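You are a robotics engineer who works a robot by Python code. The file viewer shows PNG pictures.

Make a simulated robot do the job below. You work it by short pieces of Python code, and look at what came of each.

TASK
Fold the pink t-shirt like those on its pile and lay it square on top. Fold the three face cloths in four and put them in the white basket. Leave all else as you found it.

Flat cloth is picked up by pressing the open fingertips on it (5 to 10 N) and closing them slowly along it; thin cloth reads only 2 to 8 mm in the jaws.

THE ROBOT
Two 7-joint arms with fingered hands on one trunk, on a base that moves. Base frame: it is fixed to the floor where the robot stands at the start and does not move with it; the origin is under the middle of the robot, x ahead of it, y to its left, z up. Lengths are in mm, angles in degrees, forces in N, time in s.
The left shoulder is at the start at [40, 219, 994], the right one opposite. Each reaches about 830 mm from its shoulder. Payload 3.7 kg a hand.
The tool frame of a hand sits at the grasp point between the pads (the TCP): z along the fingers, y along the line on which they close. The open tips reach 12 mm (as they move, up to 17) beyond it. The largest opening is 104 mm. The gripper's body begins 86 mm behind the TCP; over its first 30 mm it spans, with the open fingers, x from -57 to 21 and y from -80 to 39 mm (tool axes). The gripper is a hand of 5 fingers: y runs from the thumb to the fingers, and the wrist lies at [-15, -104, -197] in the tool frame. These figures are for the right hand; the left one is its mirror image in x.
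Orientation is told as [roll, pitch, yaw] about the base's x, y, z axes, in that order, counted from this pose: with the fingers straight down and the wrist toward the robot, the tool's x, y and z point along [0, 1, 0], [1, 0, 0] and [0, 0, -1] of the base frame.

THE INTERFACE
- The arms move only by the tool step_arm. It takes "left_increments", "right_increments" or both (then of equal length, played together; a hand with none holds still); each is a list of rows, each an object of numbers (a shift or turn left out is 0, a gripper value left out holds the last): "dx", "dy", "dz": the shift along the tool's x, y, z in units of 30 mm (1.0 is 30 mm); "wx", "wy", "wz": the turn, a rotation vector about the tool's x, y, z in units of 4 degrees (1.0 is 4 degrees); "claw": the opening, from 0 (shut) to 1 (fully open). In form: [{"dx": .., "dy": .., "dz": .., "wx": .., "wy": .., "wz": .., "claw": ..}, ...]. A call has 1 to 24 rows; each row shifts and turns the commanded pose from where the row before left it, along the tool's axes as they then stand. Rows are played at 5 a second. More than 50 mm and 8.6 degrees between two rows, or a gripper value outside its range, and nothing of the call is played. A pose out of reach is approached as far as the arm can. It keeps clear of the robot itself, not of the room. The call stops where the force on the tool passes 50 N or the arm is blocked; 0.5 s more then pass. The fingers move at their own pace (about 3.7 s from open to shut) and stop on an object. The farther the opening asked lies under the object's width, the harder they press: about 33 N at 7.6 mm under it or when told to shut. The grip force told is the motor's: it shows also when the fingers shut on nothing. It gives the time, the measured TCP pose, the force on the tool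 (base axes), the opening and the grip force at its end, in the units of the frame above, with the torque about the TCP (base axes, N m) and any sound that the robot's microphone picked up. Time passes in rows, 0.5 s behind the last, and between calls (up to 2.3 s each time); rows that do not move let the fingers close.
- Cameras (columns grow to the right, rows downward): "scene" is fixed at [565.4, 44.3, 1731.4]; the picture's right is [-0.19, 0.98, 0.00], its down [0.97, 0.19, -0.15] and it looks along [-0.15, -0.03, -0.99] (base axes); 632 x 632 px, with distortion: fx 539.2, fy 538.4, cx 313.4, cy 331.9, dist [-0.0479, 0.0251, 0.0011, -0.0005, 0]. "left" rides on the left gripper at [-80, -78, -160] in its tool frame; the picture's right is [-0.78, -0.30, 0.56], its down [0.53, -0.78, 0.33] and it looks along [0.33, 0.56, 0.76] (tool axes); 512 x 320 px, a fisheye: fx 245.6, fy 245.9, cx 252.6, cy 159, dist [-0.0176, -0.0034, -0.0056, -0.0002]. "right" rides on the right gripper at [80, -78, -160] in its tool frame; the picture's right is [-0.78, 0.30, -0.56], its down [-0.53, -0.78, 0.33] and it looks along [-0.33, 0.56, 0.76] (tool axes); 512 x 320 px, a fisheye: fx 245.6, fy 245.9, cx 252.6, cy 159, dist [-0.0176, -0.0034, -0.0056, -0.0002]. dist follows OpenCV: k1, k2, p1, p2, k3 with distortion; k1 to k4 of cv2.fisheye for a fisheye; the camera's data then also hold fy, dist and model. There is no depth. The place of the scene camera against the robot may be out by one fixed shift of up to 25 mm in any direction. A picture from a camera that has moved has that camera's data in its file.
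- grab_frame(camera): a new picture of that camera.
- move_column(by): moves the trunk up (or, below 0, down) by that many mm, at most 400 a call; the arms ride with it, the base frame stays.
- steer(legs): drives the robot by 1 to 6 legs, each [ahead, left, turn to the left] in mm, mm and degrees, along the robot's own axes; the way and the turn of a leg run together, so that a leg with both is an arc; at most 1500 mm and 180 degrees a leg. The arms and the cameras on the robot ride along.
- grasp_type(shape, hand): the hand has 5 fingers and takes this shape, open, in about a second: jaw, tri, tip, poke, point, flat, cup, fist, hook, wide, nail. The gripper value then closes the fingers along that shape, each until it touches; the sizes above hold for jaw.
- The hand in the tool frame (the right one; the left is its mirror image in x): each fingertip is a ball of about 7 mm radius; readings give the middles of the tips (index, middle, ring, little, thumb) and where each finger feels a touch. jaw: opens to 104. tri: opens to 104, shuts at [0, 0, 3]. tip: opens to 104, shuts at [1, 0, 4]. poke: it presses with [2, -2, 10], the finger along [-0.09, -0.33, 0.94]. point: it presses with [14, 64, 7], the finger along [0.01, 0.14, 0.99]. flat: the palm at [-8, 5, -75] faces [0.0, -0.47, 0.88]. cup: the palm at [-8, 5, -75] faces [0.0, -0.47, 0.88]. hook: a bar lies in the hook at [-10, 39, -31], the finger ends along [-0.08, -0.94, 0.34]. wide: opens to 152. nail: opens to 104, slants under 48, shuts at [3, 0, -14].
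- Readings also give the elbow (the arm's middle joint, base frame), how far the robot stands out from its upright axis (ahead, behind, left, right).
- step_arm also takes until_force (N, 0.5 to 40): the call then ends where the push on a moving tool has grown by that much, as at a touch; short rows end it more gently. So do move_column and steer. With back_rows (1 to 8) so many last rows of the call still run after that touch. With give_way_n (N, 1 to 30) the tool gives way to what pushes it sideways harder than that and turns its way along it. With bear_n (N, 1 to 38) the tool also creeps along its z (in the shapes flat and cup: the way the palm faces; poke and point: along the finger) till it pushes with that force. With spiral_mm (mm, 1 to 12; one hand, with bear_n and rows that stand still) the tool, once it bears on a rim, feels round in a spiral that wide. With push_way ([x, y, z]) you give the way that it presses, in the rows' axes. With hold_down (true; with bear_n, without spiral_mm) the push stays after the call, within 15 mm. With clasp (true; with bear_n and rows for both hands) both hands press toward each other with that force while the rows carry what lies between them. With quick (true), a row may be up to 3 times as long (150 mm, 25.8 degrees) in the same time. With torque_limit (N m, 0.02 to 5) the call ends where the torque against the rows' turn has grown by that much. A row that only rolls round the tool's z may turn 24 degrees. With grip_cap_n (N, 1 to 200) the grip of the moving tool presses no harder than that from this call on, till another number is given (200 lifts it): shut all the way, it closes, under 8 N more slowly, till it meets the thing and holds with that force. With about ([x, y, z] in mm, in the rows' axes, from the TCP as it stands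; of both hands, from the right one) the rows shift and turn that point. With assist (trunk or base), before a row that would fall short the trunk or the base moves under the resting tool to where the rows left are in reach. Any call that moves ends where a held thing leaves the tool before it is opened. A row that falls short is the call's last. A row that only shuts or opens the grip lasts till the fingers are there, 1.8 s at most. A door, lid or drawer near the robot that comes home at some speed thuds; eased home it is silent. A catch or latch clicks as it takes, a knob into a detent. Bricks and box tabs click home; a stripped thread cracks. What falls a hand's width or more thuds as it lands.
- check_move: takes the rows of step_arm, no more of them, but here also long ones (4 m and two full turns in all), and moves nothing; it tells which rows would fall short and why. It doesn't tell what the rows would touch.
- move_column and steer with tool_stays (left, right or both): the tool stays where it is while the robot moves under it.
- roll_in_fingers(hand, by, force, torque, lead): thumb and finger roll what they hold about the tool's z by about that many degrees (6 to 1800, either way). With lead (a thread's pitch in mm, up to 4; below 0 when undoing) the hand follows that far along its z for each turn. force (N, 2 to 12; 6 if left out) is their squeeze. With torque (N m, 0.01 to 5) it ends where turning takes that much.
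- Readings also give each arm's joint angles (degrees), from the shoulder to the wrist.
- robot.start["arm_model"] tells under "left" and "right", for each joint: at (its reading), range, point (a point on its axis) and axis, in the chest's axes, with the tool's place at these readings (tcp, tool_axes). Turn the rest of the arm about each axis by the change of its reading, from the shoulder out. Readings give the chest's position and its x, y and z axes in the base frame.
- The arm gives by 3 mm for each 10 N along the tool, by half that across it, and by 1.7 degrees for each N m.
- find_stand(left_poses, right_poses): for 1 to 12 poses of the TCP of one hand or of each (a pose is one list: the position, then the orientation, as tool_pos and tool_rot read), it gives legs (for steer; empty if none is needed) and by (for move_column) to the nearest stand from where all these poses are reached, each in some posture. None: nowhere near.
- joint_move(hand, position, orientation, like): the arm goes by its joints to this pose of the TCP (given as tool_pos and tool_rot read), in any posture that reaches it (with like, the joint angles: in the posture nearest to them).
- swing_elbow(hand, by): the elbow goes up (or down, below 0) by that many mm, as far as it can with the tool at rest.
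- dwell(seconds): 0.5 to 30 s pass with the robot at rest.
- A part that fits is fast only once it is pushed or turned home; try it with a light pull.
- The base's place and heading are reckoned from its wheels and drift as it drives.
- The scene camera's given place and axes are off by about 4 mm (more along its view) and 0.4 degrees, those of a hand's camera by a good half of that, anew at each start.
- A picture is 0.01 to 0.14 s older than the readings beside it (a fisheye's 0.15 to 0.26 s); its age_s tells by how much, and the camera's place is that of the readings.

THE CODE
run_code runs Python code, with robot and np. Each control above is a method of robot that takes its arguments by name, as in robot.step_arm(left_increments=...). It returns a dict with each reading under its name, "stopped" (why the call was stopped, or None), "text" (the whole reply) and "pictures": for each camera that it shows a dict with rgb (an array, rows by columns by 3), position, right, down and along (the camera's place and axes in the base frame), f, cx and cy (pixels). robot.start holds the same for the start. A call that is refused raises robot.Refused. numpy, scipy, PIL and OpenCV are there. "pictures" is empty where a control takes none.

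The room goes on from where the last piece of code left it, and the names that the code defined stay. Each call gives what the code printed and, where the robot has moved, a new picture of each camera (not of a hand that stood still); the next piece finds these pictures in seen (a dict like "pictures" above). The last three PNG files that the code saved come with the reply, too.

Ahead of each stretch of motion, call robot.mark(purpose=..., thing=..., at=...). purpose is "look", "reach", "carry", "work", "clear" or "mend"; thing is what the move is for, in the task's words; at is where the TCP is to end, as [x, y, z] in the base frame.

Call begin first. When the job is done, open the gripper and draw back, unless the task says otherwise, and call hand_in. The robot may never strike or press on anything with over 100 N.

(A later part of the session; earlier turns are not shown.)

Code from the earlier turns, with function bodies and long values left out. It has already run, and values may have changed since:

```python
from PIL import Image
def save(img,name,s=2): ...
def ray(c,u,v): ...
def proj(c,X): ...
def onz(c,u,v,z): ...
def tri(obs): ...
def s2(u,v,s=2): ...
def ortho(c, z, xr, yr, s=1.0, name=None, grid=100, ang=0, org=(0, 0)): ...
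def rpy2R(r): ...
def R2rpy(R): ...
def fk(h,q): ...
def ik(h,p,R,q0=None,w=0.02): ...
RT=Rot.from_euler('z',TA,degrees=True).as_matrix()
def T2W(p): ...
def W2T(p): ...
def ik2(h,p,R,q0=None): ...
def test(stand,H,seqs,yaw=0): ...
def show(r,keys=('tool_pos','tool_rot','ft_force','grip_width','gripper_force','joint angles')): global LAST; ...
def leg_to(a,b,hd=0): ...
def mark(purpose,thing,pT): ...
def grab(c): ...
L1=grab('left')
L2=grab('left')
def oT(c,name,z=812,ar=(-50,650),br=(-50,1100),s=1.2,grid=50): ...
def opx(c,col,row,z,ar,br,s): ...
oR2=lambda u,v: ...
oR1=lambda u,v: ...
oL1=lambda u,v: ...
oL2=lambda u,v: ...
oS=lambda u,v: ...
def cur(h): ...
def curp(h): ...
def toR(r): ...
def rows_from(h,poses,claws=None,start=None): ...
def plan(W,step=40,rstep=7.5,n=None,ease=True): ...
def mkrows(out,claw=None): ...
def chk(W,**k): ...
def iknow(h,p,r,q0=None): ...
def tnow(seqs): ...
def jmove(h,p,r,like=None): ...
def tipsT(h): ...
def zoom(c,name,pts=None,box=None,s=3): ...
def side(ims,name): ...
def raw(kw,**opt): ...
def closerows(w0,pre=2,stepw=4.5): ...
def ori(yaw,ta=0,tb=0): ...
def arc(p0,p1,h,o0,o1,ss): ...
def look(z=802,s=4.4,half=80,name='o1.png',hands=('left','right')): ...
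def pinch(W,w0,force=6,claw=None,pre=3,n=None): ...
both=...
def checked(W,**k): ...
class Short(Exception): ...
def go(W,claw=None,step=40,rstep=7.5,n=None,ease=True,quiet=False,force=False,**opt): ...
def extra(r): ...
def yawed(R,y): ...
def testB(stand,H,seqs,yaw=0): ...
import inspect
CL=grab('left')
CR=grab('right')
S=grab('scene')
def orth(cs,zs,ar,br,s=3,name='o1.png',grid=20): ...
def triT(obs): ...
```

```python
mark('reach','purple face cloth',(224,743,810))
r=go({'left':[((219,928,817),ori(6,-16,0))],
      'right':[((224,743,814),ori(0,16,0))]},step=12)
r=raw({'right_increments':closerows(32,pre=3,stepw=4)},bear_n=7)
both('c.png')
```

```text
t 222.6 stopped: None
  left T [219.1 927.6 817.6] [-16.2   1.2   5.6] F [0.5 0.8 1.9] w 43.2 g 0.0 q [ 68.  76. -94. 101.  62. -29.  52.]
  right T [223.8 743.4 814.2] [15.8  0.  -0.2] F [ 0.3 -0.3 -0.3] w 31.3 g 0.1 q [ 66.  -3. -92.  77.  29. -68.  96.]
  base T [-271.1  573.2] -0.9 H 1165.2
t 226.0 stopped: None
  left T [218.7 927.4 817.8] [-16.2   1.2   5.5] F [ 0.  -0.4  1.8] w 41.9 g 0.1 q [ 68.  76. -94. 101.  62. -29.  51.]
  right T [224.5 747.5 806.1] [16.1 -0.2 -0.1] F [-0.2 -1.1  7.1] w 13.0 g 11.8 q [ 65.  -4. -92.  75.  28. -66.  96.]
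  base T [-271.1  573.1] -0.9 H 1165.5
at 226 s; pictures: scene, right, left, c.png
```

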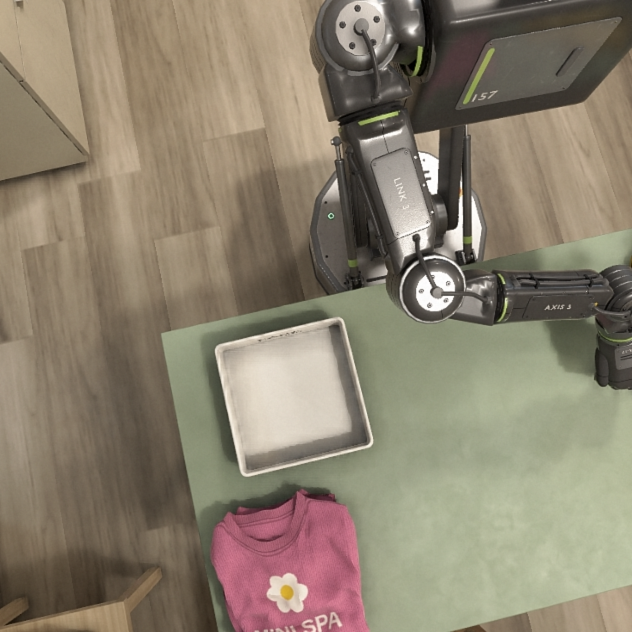

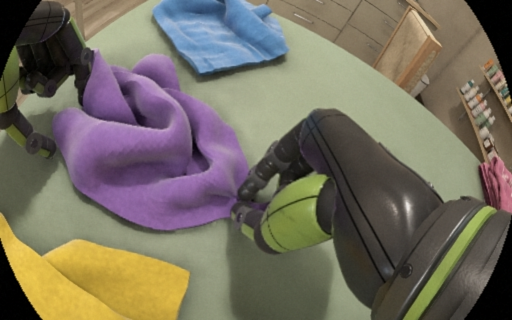

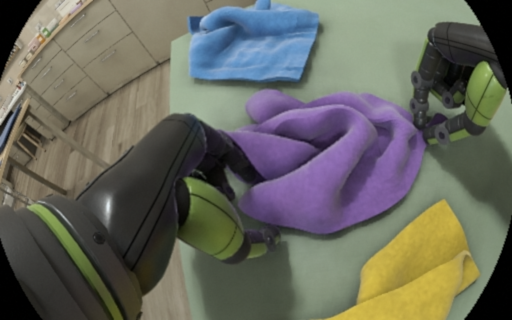

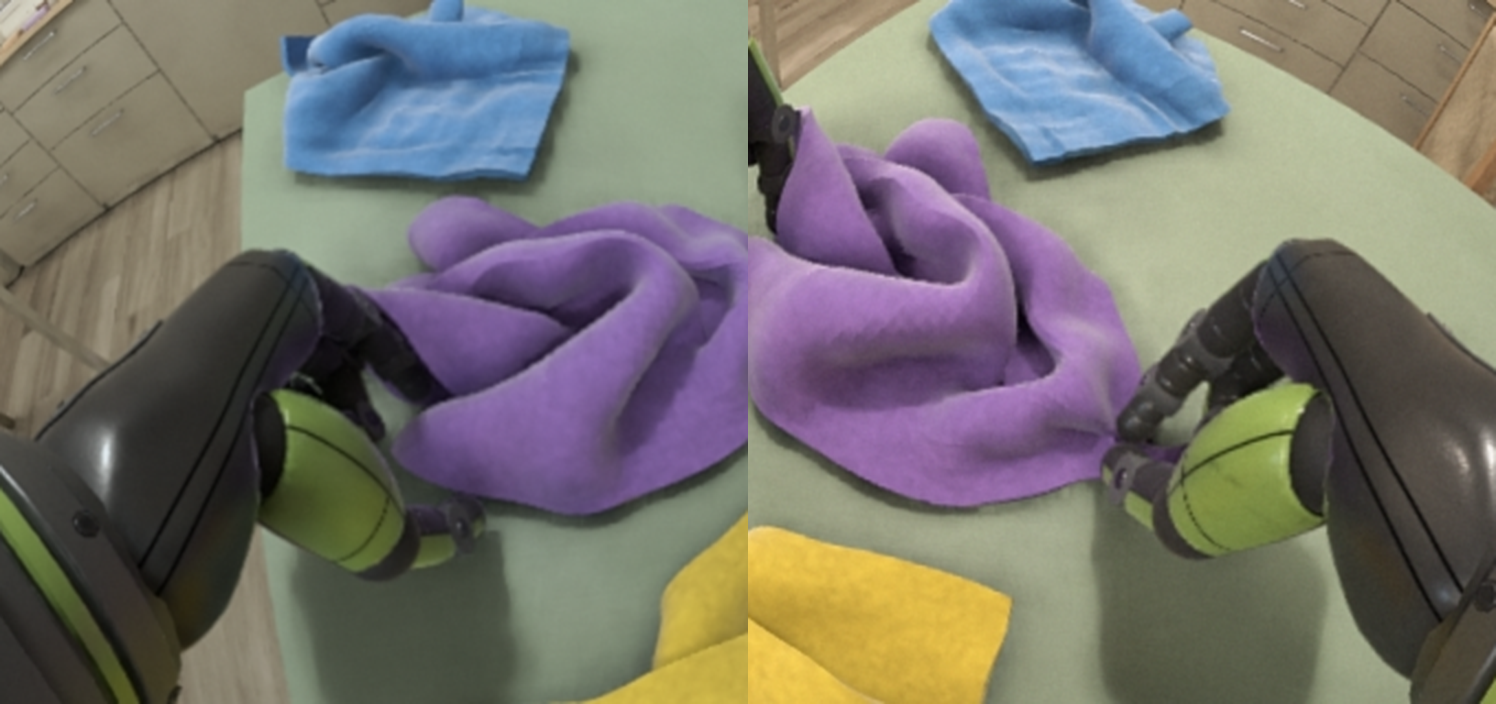

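```python
rows=closerows(42,pre=0,stepw=7); rows[0]=dict(rows[0],dz=-0.08)
r=raw({'left_increments':rows})
both('c.png')
```

```text
t 227.9 stopped: None
  left T [219.  927.9 819.5] [-16.2   1.3   5.6] F [ 0.1 -0.   0. ] w 10.5 g 12.2 q [ 68.  76. -94. 101.  63. -30.  51.]
  right T [224.4 747.5 806.1] [16.1 -0.3 -0.1] F [ 0.4 -0.9  7.2] w 13.0 g 11.9 q [ 65.  -4. -92.  75.  28. -66.  96.]
  base T [-271.1  573.2] -0.9 H 1165.4
at 228 s; pictures: scene, left, c.png
```

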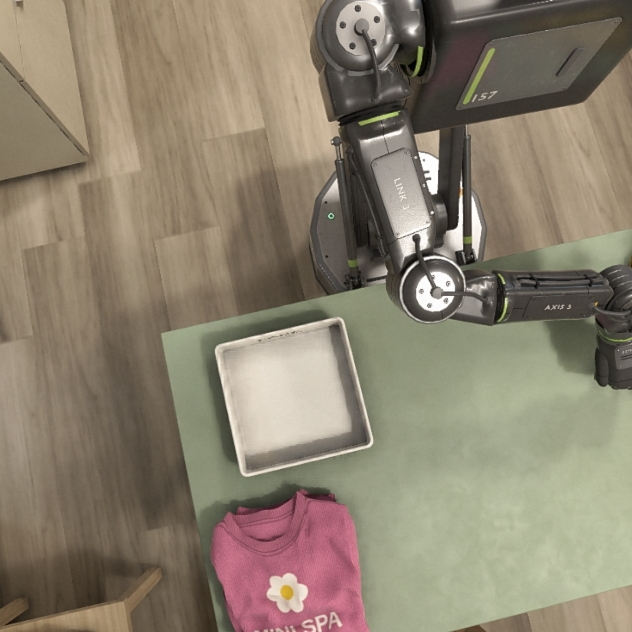

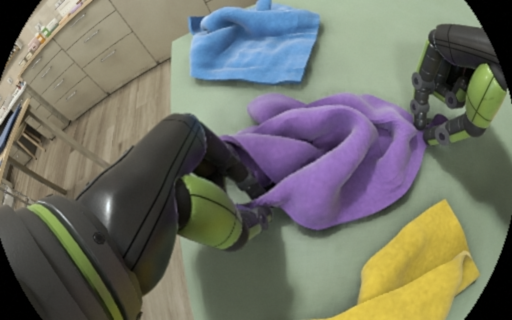

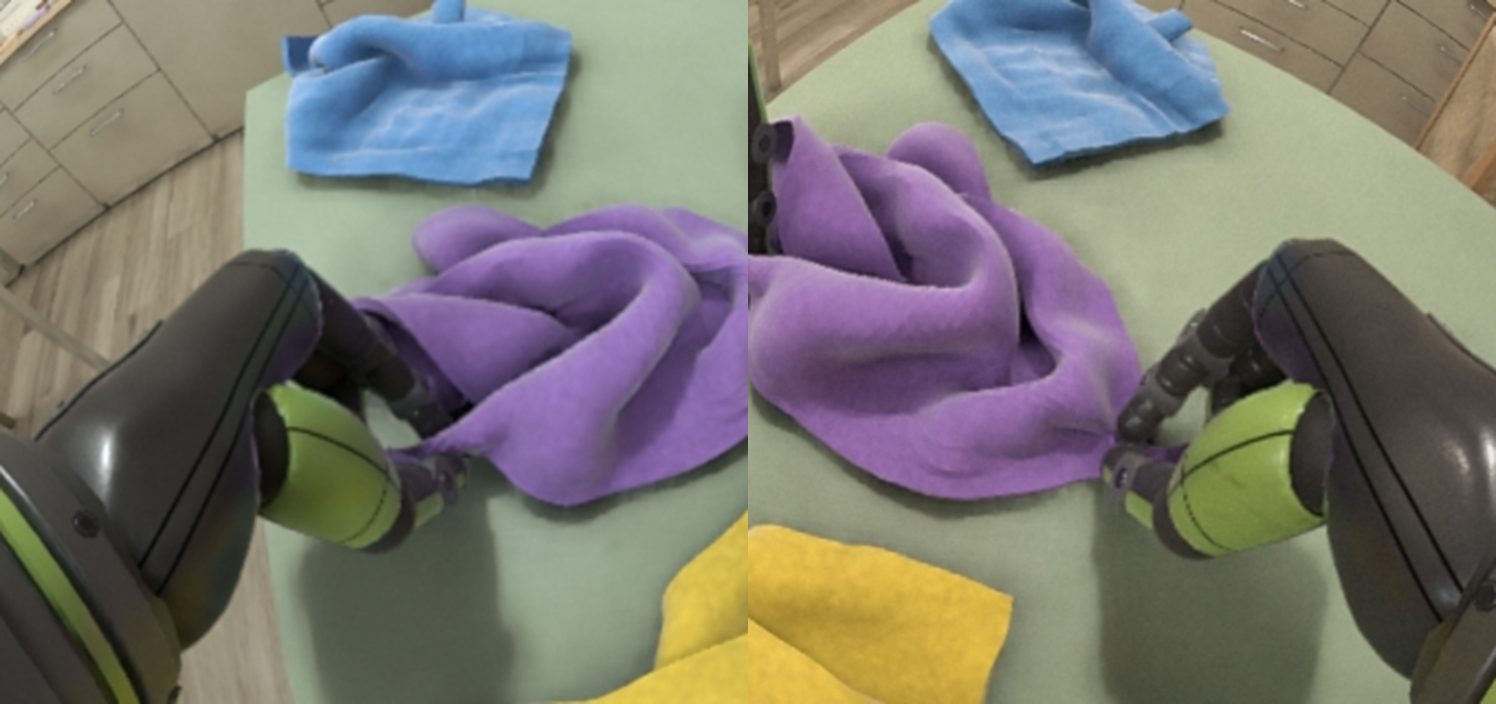

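```python
mark('carry','purple face cloth',(265,665,1085))
W={'left':[((221,930,865),ori(5,-16,-3)),((240,900,990),ori(2,-15,-22)),((258,800,1070),ori(0,-14,-36)),((265,668,1085),ori(0,-14,-40))],
   'right':[((224,744,862),ori(0,16,-3)),((242,698,988),ori(0,15,-22)),((258,592,1068),ori(0,14,-36)),((265,458,1083),ori(0,14,-40))]}
r=go(W,step=32)
both('c.png')
```

```text
t 230.3 stopped: stopped in row 8 (right hand): the held thing left the tool; the commanded pose is now the measured one
  left T [ 246.   880.7 1017.3] [-17.  -24.4   8.8] F [ 0.7 -0.2 -0.8] w 5.5 g 12.3 q [ 77.  83. -80. 125.  35. -42.  78.]
  right T [ 246.4  674.9 1011.9] [ 16.3 -25.   -7.3] F [-0.7 -0.4 -0.2] w 0.0 g 12.3 q [ 82.   7. -87. 105.  18. -91. 103.]
  base T [-271.1  573.1] -0.9 H 1165.0
   >> stopped in row 8 (right hand): the held thing left the tool; the commanded pose is now the measured one
at 231 s; pictures: scene, right, left, c.png
```

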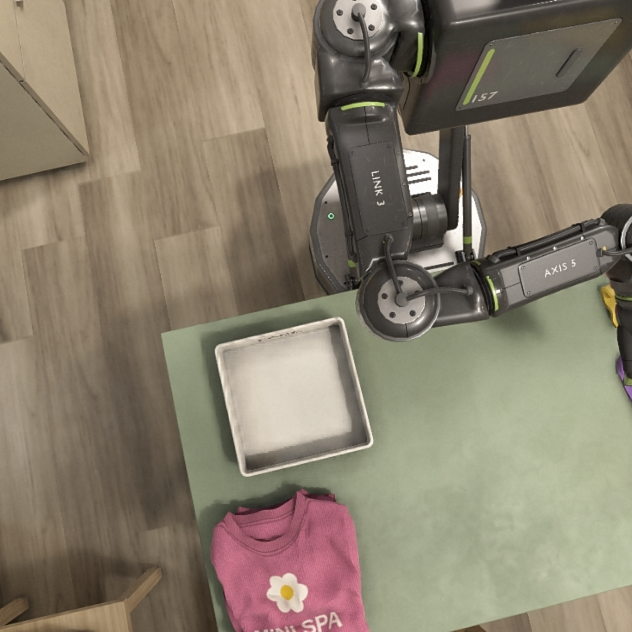

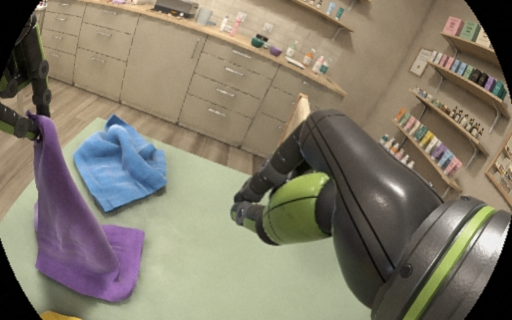

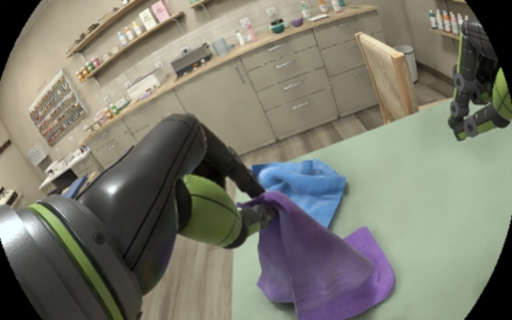

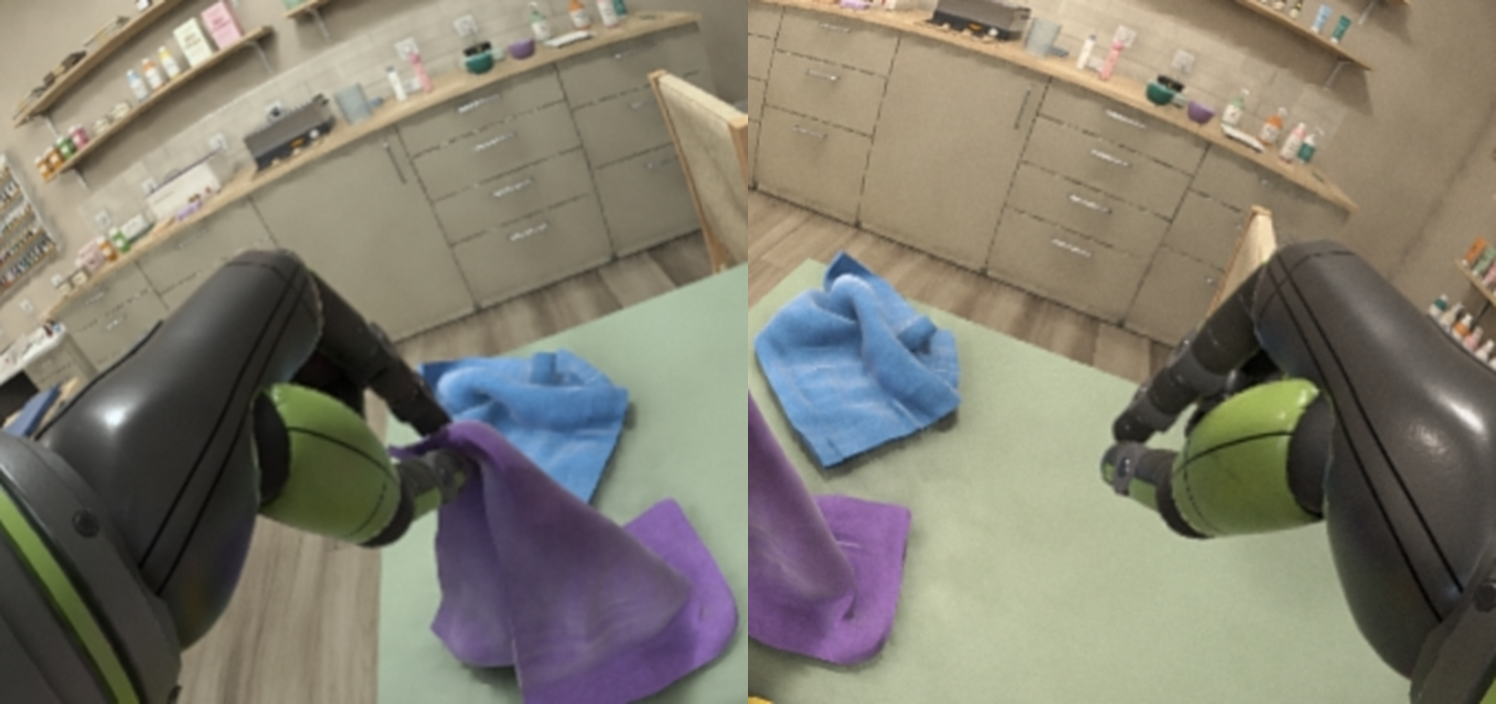

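```python
side([zoom(CL,None,None,(220,160,430,320),4),zoom(CR,None,None,(0,90,170,320),4)],'c.png')
orth([CL,CR],[803],(100,400),(680,1040),s=2.0)
```

```text
at 231 s; pictures: c.png, o1.png
```

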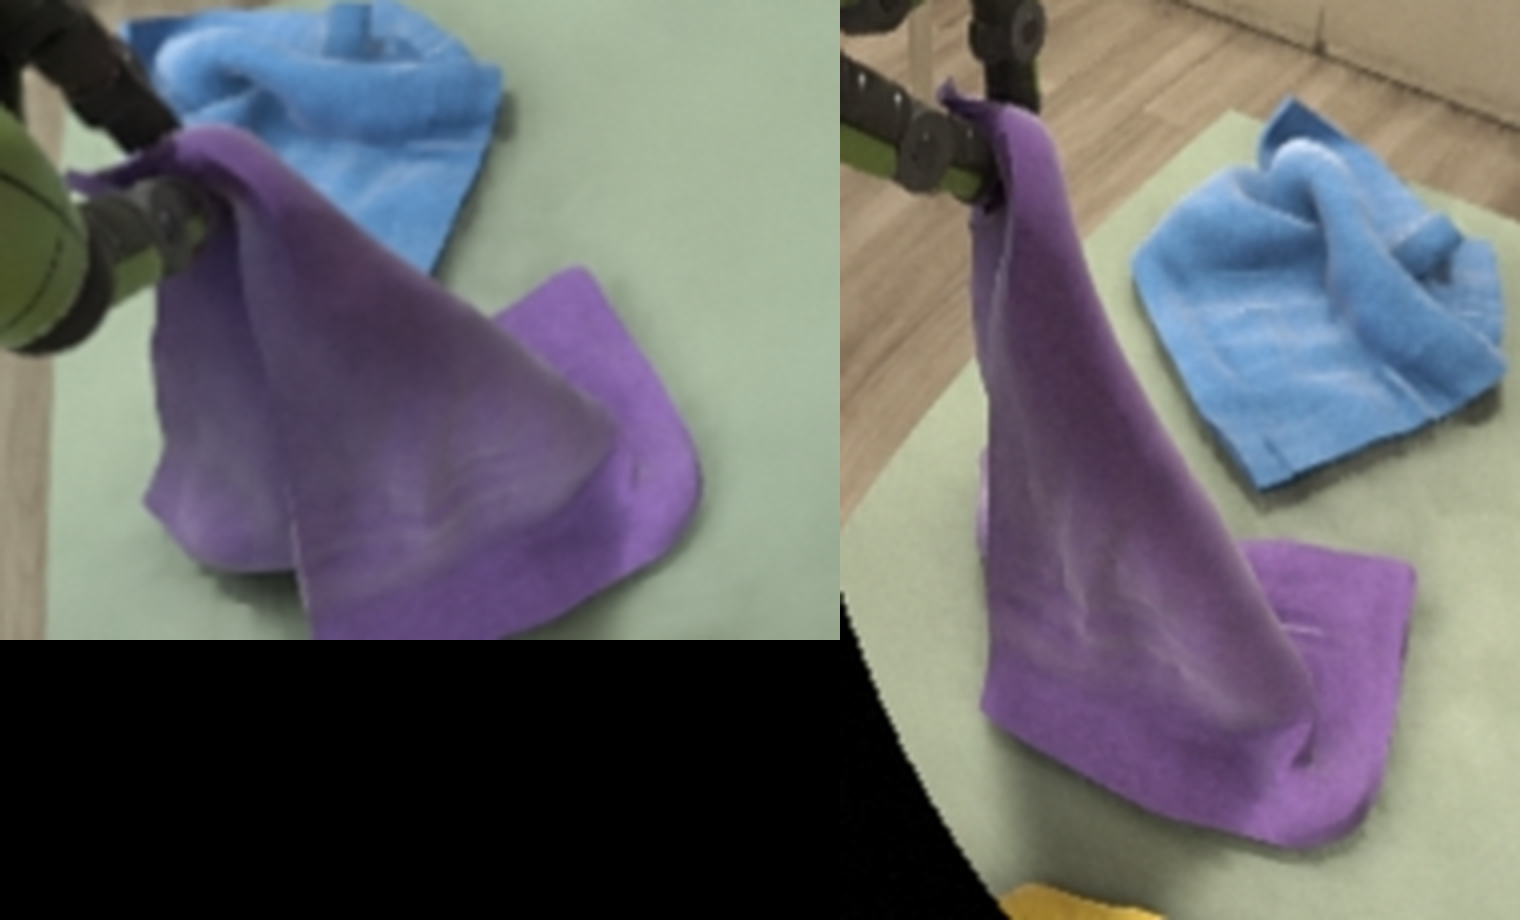

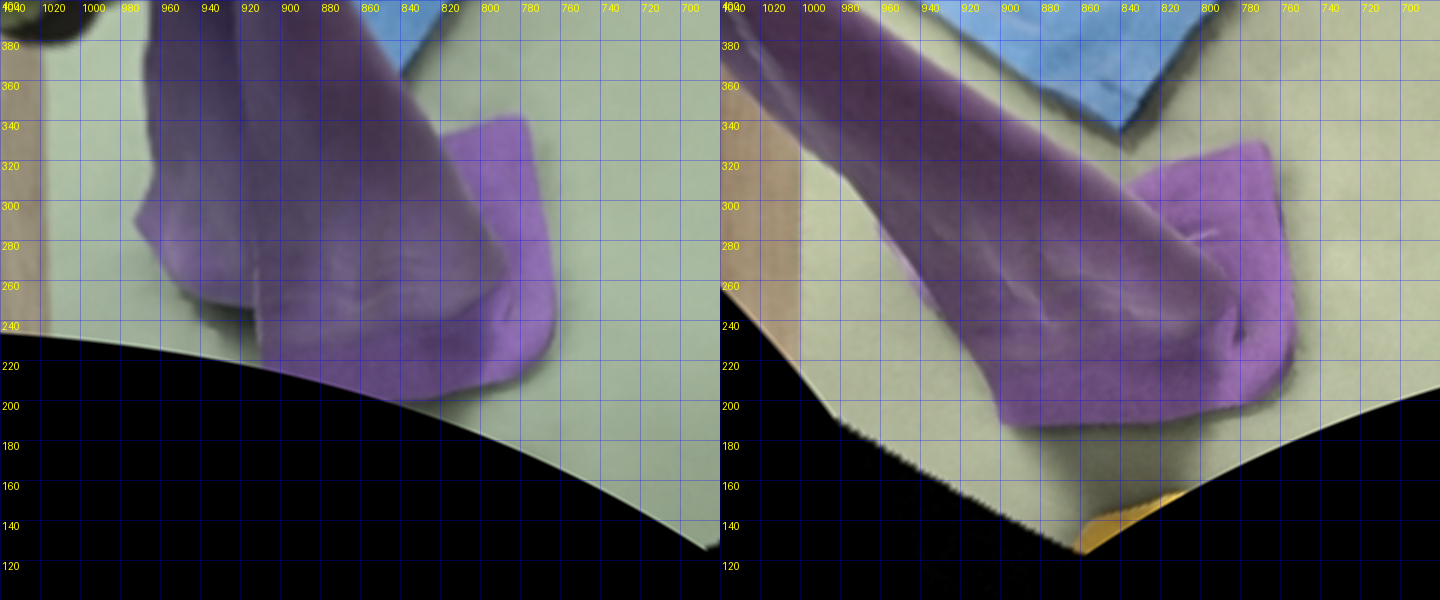

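```python
mark('mend','purple face cloth',(160,690,835))
W={'left':[((270,850,1120),ori(5,-10,-32)),((320,680,1160),yawed(ori(0,-6,-32),15)),((365,510,1150),yawed(ori(0,-5,-28),30)),((365,500,1105),yawed(ori(0,-5,-24),35))],
   'right':[((225,560,1010),ori(0,14,-20)),((200,420,990),ori(0,10,-10)),((170,330,975),ori(0,8,0)),((165,325,970),ori(0,8,0))]}
r=go(W,step=35,claw={'right':40})
both('c.png')
```

```text
t 235.2 stopped: None
  left T [ 365.2  496.6 1105.1] [ -5.5 -24.1  37. ] F [ 0.4 -0.2 -0.3] w 5.1 g 11.8 q [ 99. -16. -89.  48.  36. -99.  95.]
  right T [165.9 323.7 969.5] [ 8.4  0.1 -0.1] F [ 0.2 -0.1 -0.1] w 37.3 g 0.1 q [ 81.  73. -80. 129.  61. -66.  63.]
  base T [-271.1  573.1] -0.9 H 1164.8
at 236 s; pictures: scene, right, left, c.png
```

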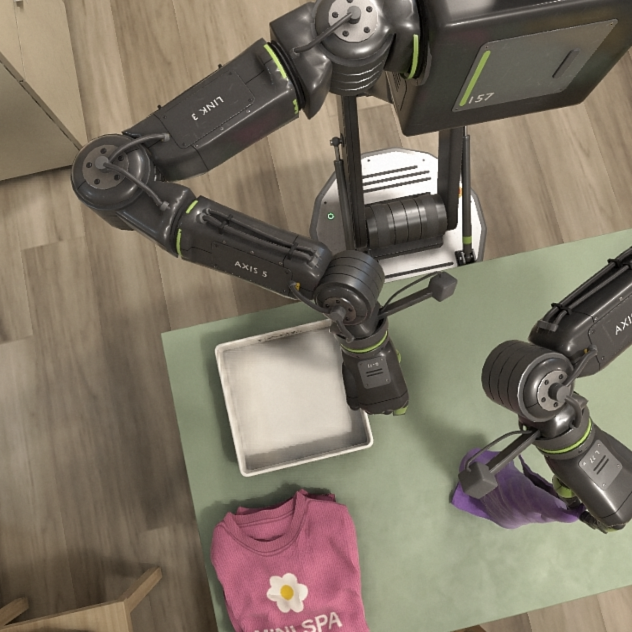

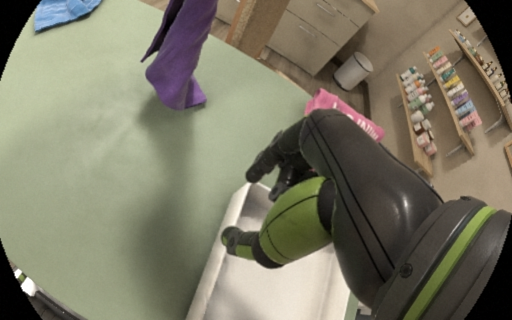

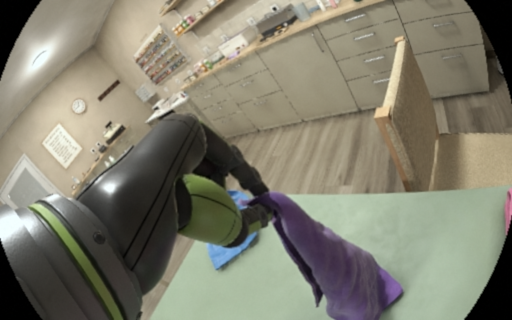

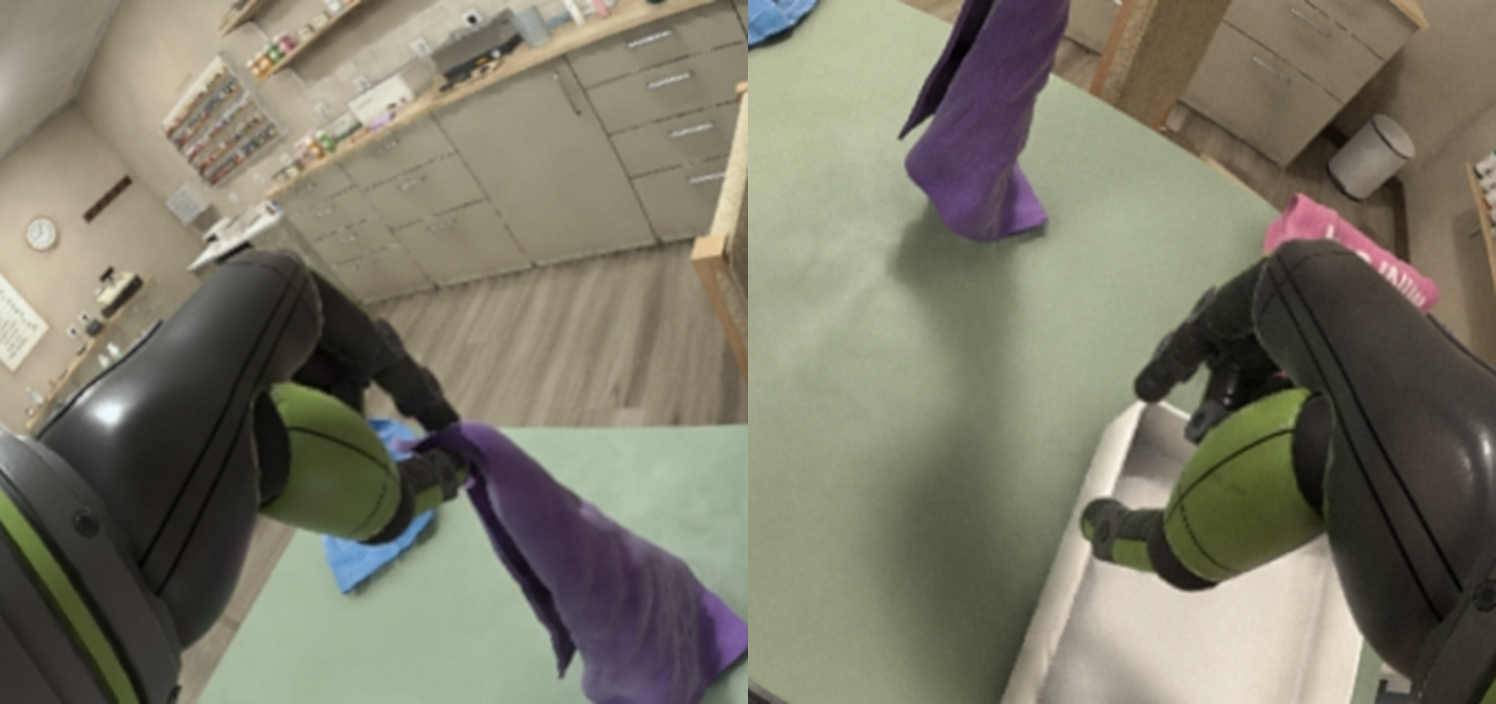

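```python
S=grab('scene')
side([zoom(CL,None,None,(240,180,420,320),3.6),zoom(CR,None,None,(120,0,240,120),4.2),zoom(S,None,None,(430,420,620,560),3)],'c.png')
print(W2T(CL['position']),W2T(CR['position']))
def tr(obs):
    A=np.zeros((3,3)); bb=np.zeros(3); L=[]
    for c,(u,v) in obs:
        o=W2T(c['position']); d=ray(c,u,v); d=np.array(d[1] if isinstance(d,tuple) else d,float); d=RT.T@d; d/=np.linalg.norm(d)
        M=np.eye(3)-np.outer(d,d); A+=M; bb+=M@o; L.append((o,M))
    x=np.linalg.solve(A,bb); return x.round(1),[round(float(np.linalg.norm(M@(x-o))),1) for o,M in L]
print(tr([(CL,(317,307)),(CR,(140,62))]))
print(tr([(CL,(402,291)),(CR,(206,101))]))
```

```text
[ 293.31771333  360.94255644 1225.6       ] [  87.93790218  379.45588065 1139.7       ]
(array([328.2, 524.6, 869.7]), [2.9, 2.9])
(array([394. , 412.4, 788.8]), [5.4, 5.4])
at 236 s; pictures: c.png
```

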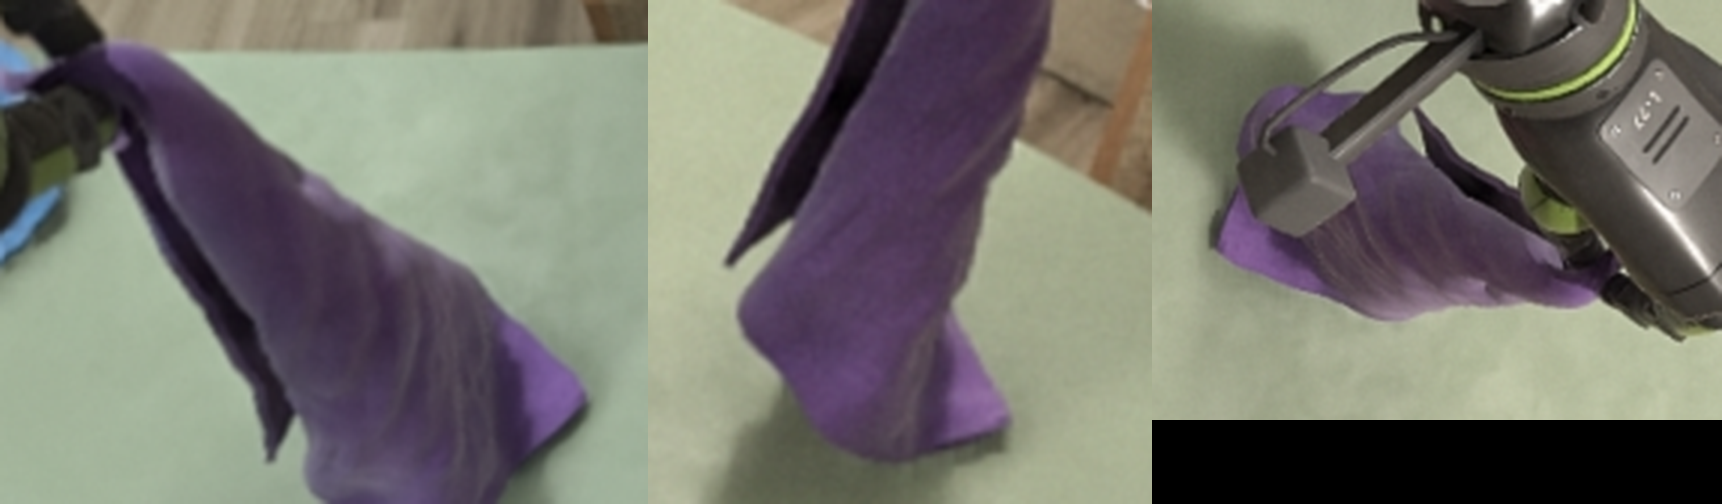

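```python
mark('mend','purple face cloth',(205,600,985))
W={'left':[((290,545,1065),yawed(ori(0,-5,-18),38)),((205,600,985),yawed(ori(0,-3,-10),42))]}
r=go(W,step=25)
CL=grab('left');CR=grab('right');S=grab('scene')
side([zoom(CL,None,None,(200,100,460,320),2.6),zoom(CR,None,None,(20,0,260,200),2.8)],'c.png')
oT(S,'o1.png',z=810,ar=(100,520),br=(330,760),s=2.2);
```

```text
t 239.7 stopped: None
  left T [204.6 602.2 985.3] [-2.9 -9.8 42.6] F [ 0.3 -0.3 -0.3] w 5.1 g 11.8 q [ 105.    8. -106.  104.   68. -106.  137.]
  right T [165.9 323.8 969.5] [ 8.3  0.1 -0.1] F [ 0.1 -0.3 -0.4] w 37.3 g 0.1 q [ 81.  73. -80. 128.  61. -66.  63.]
  base T [-271.1  573.1] -0.9 H 1165.9
at 240 s; pictures: scene, left, c.png, o1.png
```

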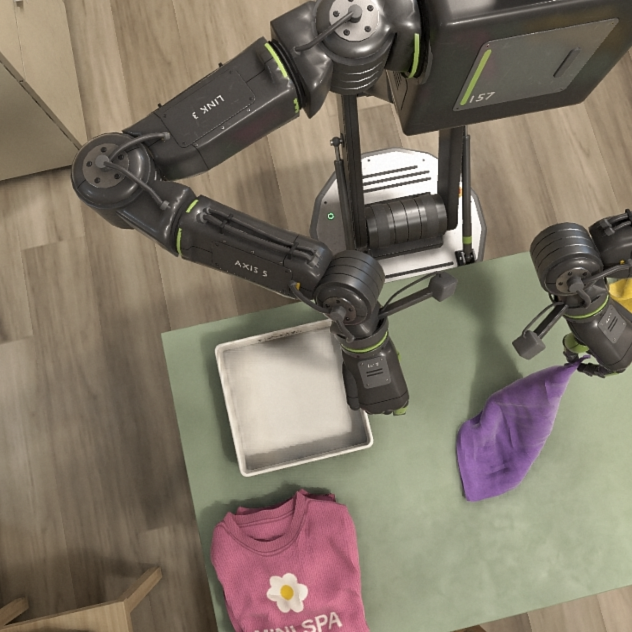

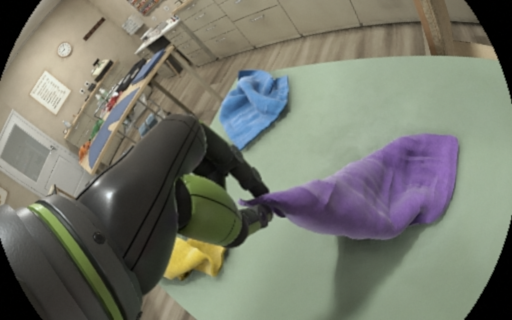

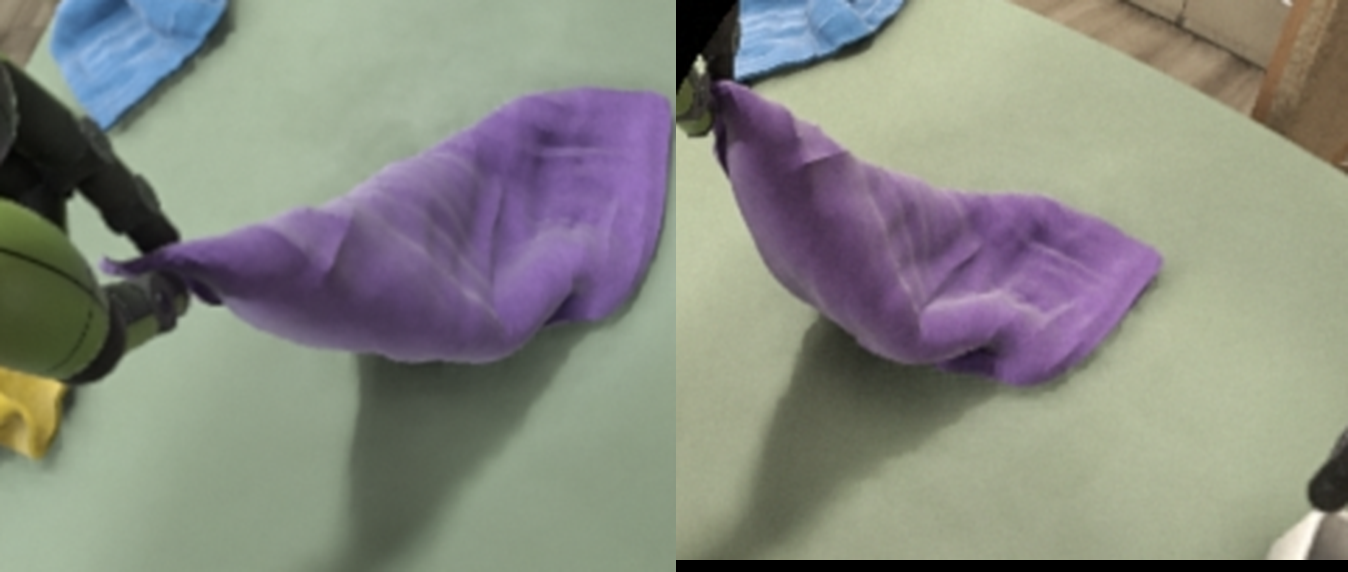

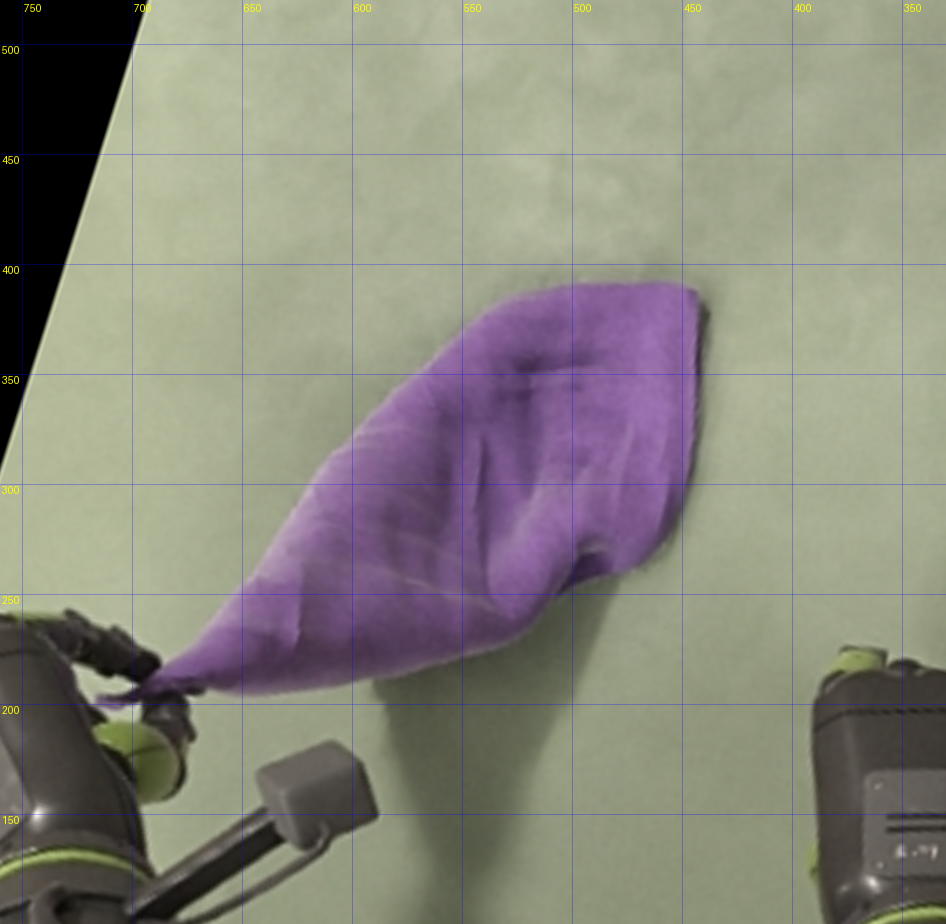

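```python
mark('mend','purple face cloth',(298,450,810))
r=go({'right':[((250,400,915),ori(-4,8,0)),((296,448,842),ori(-8,8,0))]},step=30,claw=38)
look(z=806,s=5,half=90,hands=('right',))
zoom(CR,'c.png',None,(60,20,340,300),3);
```

```text
t 242.1 stopped: None
  left T [204.5 602.1 985.4] [-2.9 -9.8 42.6] F [ 0.2 -0.1 -0.2] w 5.1 g 11.8 q [ 106.    8. -106.  104.   68. -106.  137.]
  right T [294.9 448.3 841.1] [ 7.9  1.2 -7.9] F [ 0.1 -0.2 -0.2] w 36.7 g 0.0 q [ 72.  35. -88.  94.  41. -64.  79.]
  base T [-271.1  573.2] -0.9 H 1165.1
at 242 s; pictures: scene, right, o1.png, c.png
```

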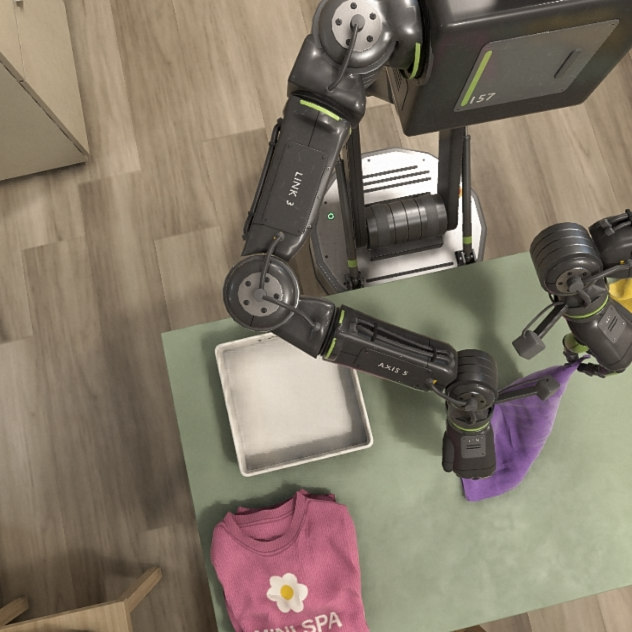

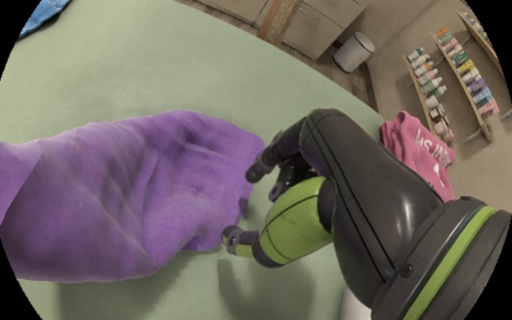

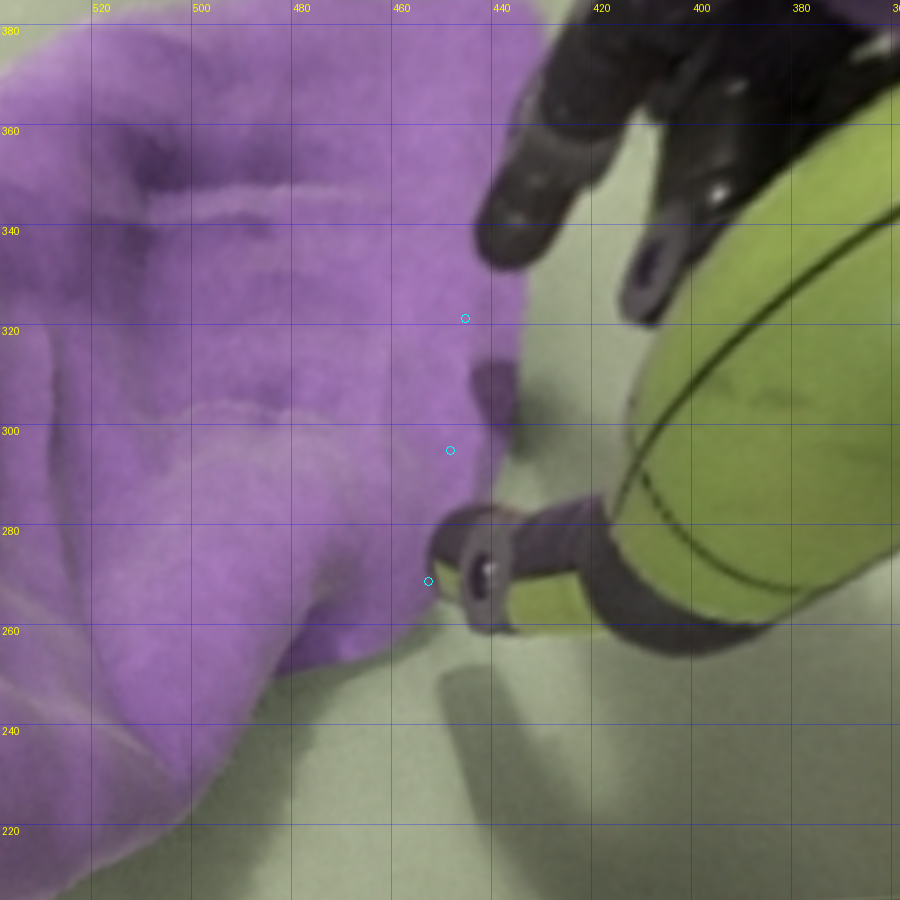

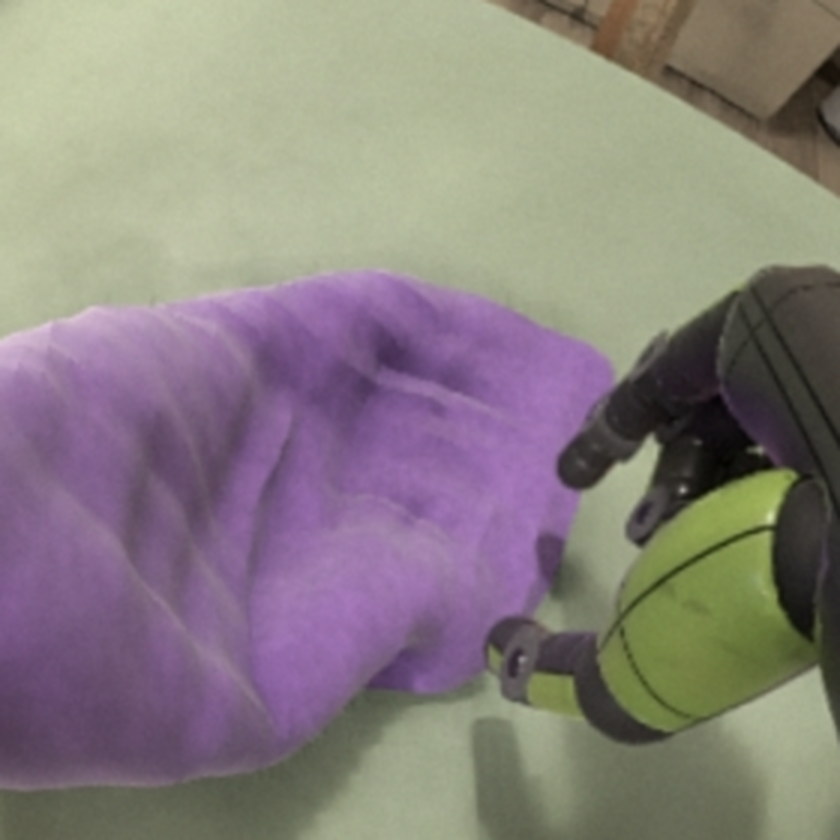

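```python
r=go({'right':[((287,457,815),ori(-22,8,0))]},step=12,claw=43,quiet=True)
r=raw({'right_increments':closerows(43,pre=3,stepw=4.5)},bear_n=7)
CR=grab('right'); zoom(CR,'c.png',None,(60,20,340,300),3);
```

```text
t 248.5 stopped: None
  left T [204.2 602.3 985.6] [-3.  -9.8 42.6] F [ 0.4  0.1 -0.3] w 5.1 g 12.5 q [ 106.    8. -106.  104.   68. -106.  137.]
  right T [288.4 458.8 807.1] [  7.6   2.7 -21.5] F [ 0.1 -0.7  7.3] w 13.7 g 11.6 q [ 67.  29. -88.  91.  35. -73.  94.]
  base T [-271.1  573.1] -0.9 H 1165.3
at 249 s; pictures: scene, right, c.png
```

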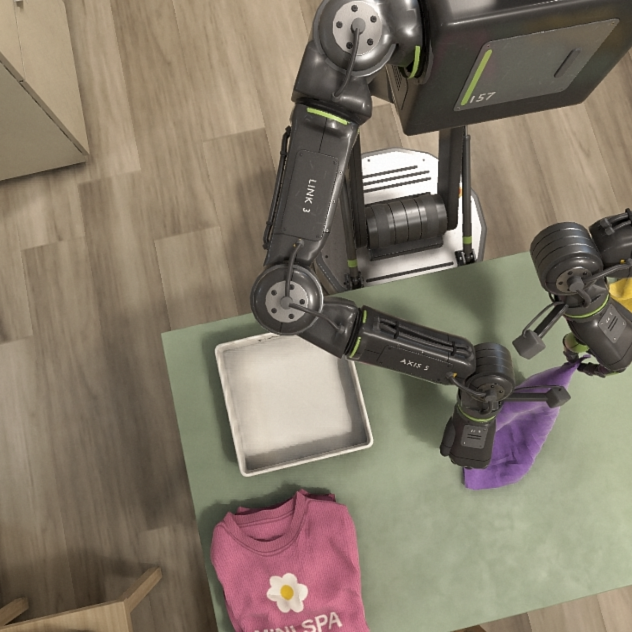

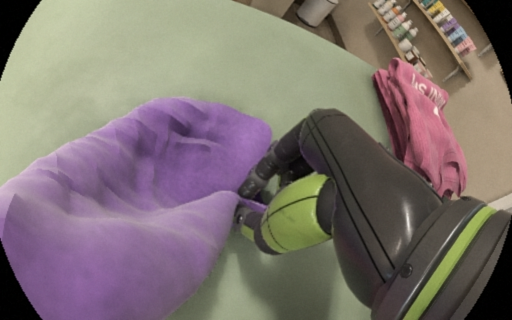

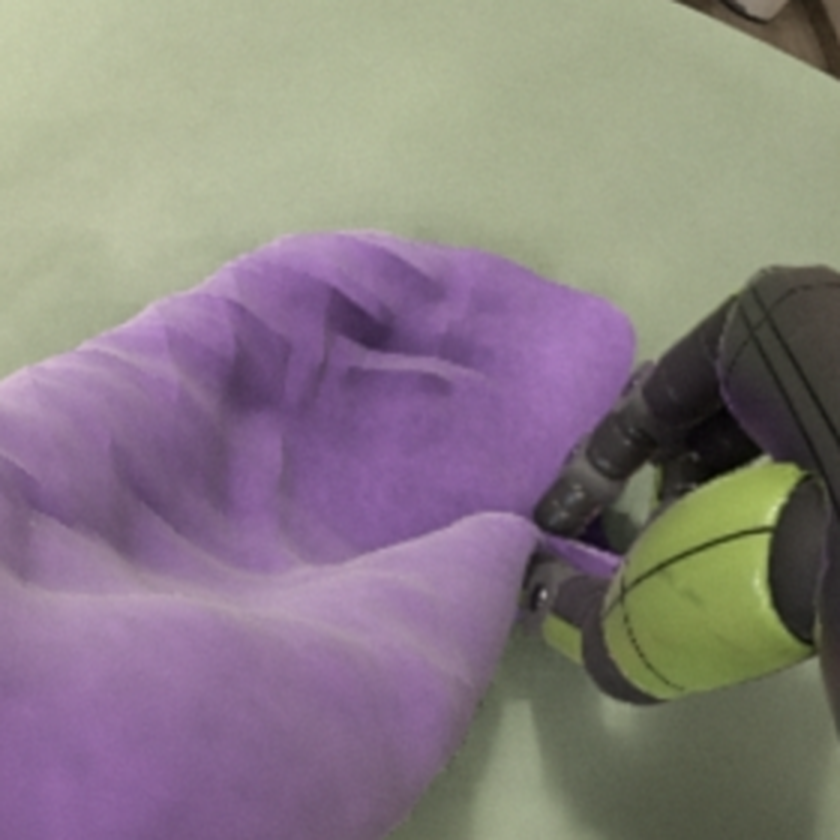

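```python
W={'left':[((200,606,985),yawed(ori(0,-4,-10),38)),((150,620,965),yawed(ori(0,-8,-5),25))],
   'right':[((286,450,850),ori(-18,9,0)),((262,392,952),ori(0,12,0))]}
r=go(W,step=20)
CL=grab('left');CR=grab('right');S=grab('scene')
side([zoom(CL,None,None,(200,100,460,320),2.6),zoom(CR,None,None,(20,100,300,320),2.6)],'c.png')
oT(S,'o1.png',z=810,ar=(100,520),br=(330,760),s=2.2);
```

```text
t 251.0 stopped: None
  left T [150.  620.2 965. ] [-7.9 -5.  25.9] F [ 0.6 -0.5 -0.1] w 5.1 g 12.0 q [ 105.   20. -108.  127.   58.  -96.  137.]
  right T [260.8 392.6 948.6] [11.8  0.2 -0.2] F [-0.1  0.1 -0.7] w 12.7 g 12.3 q [ 78.  52. -79. 108.  57. -64.  64.]
  base T [-271.1  573.2] -0.9 H 1164.9
at 251 s; pictures: scene, right, left, c.png, o1.png
```

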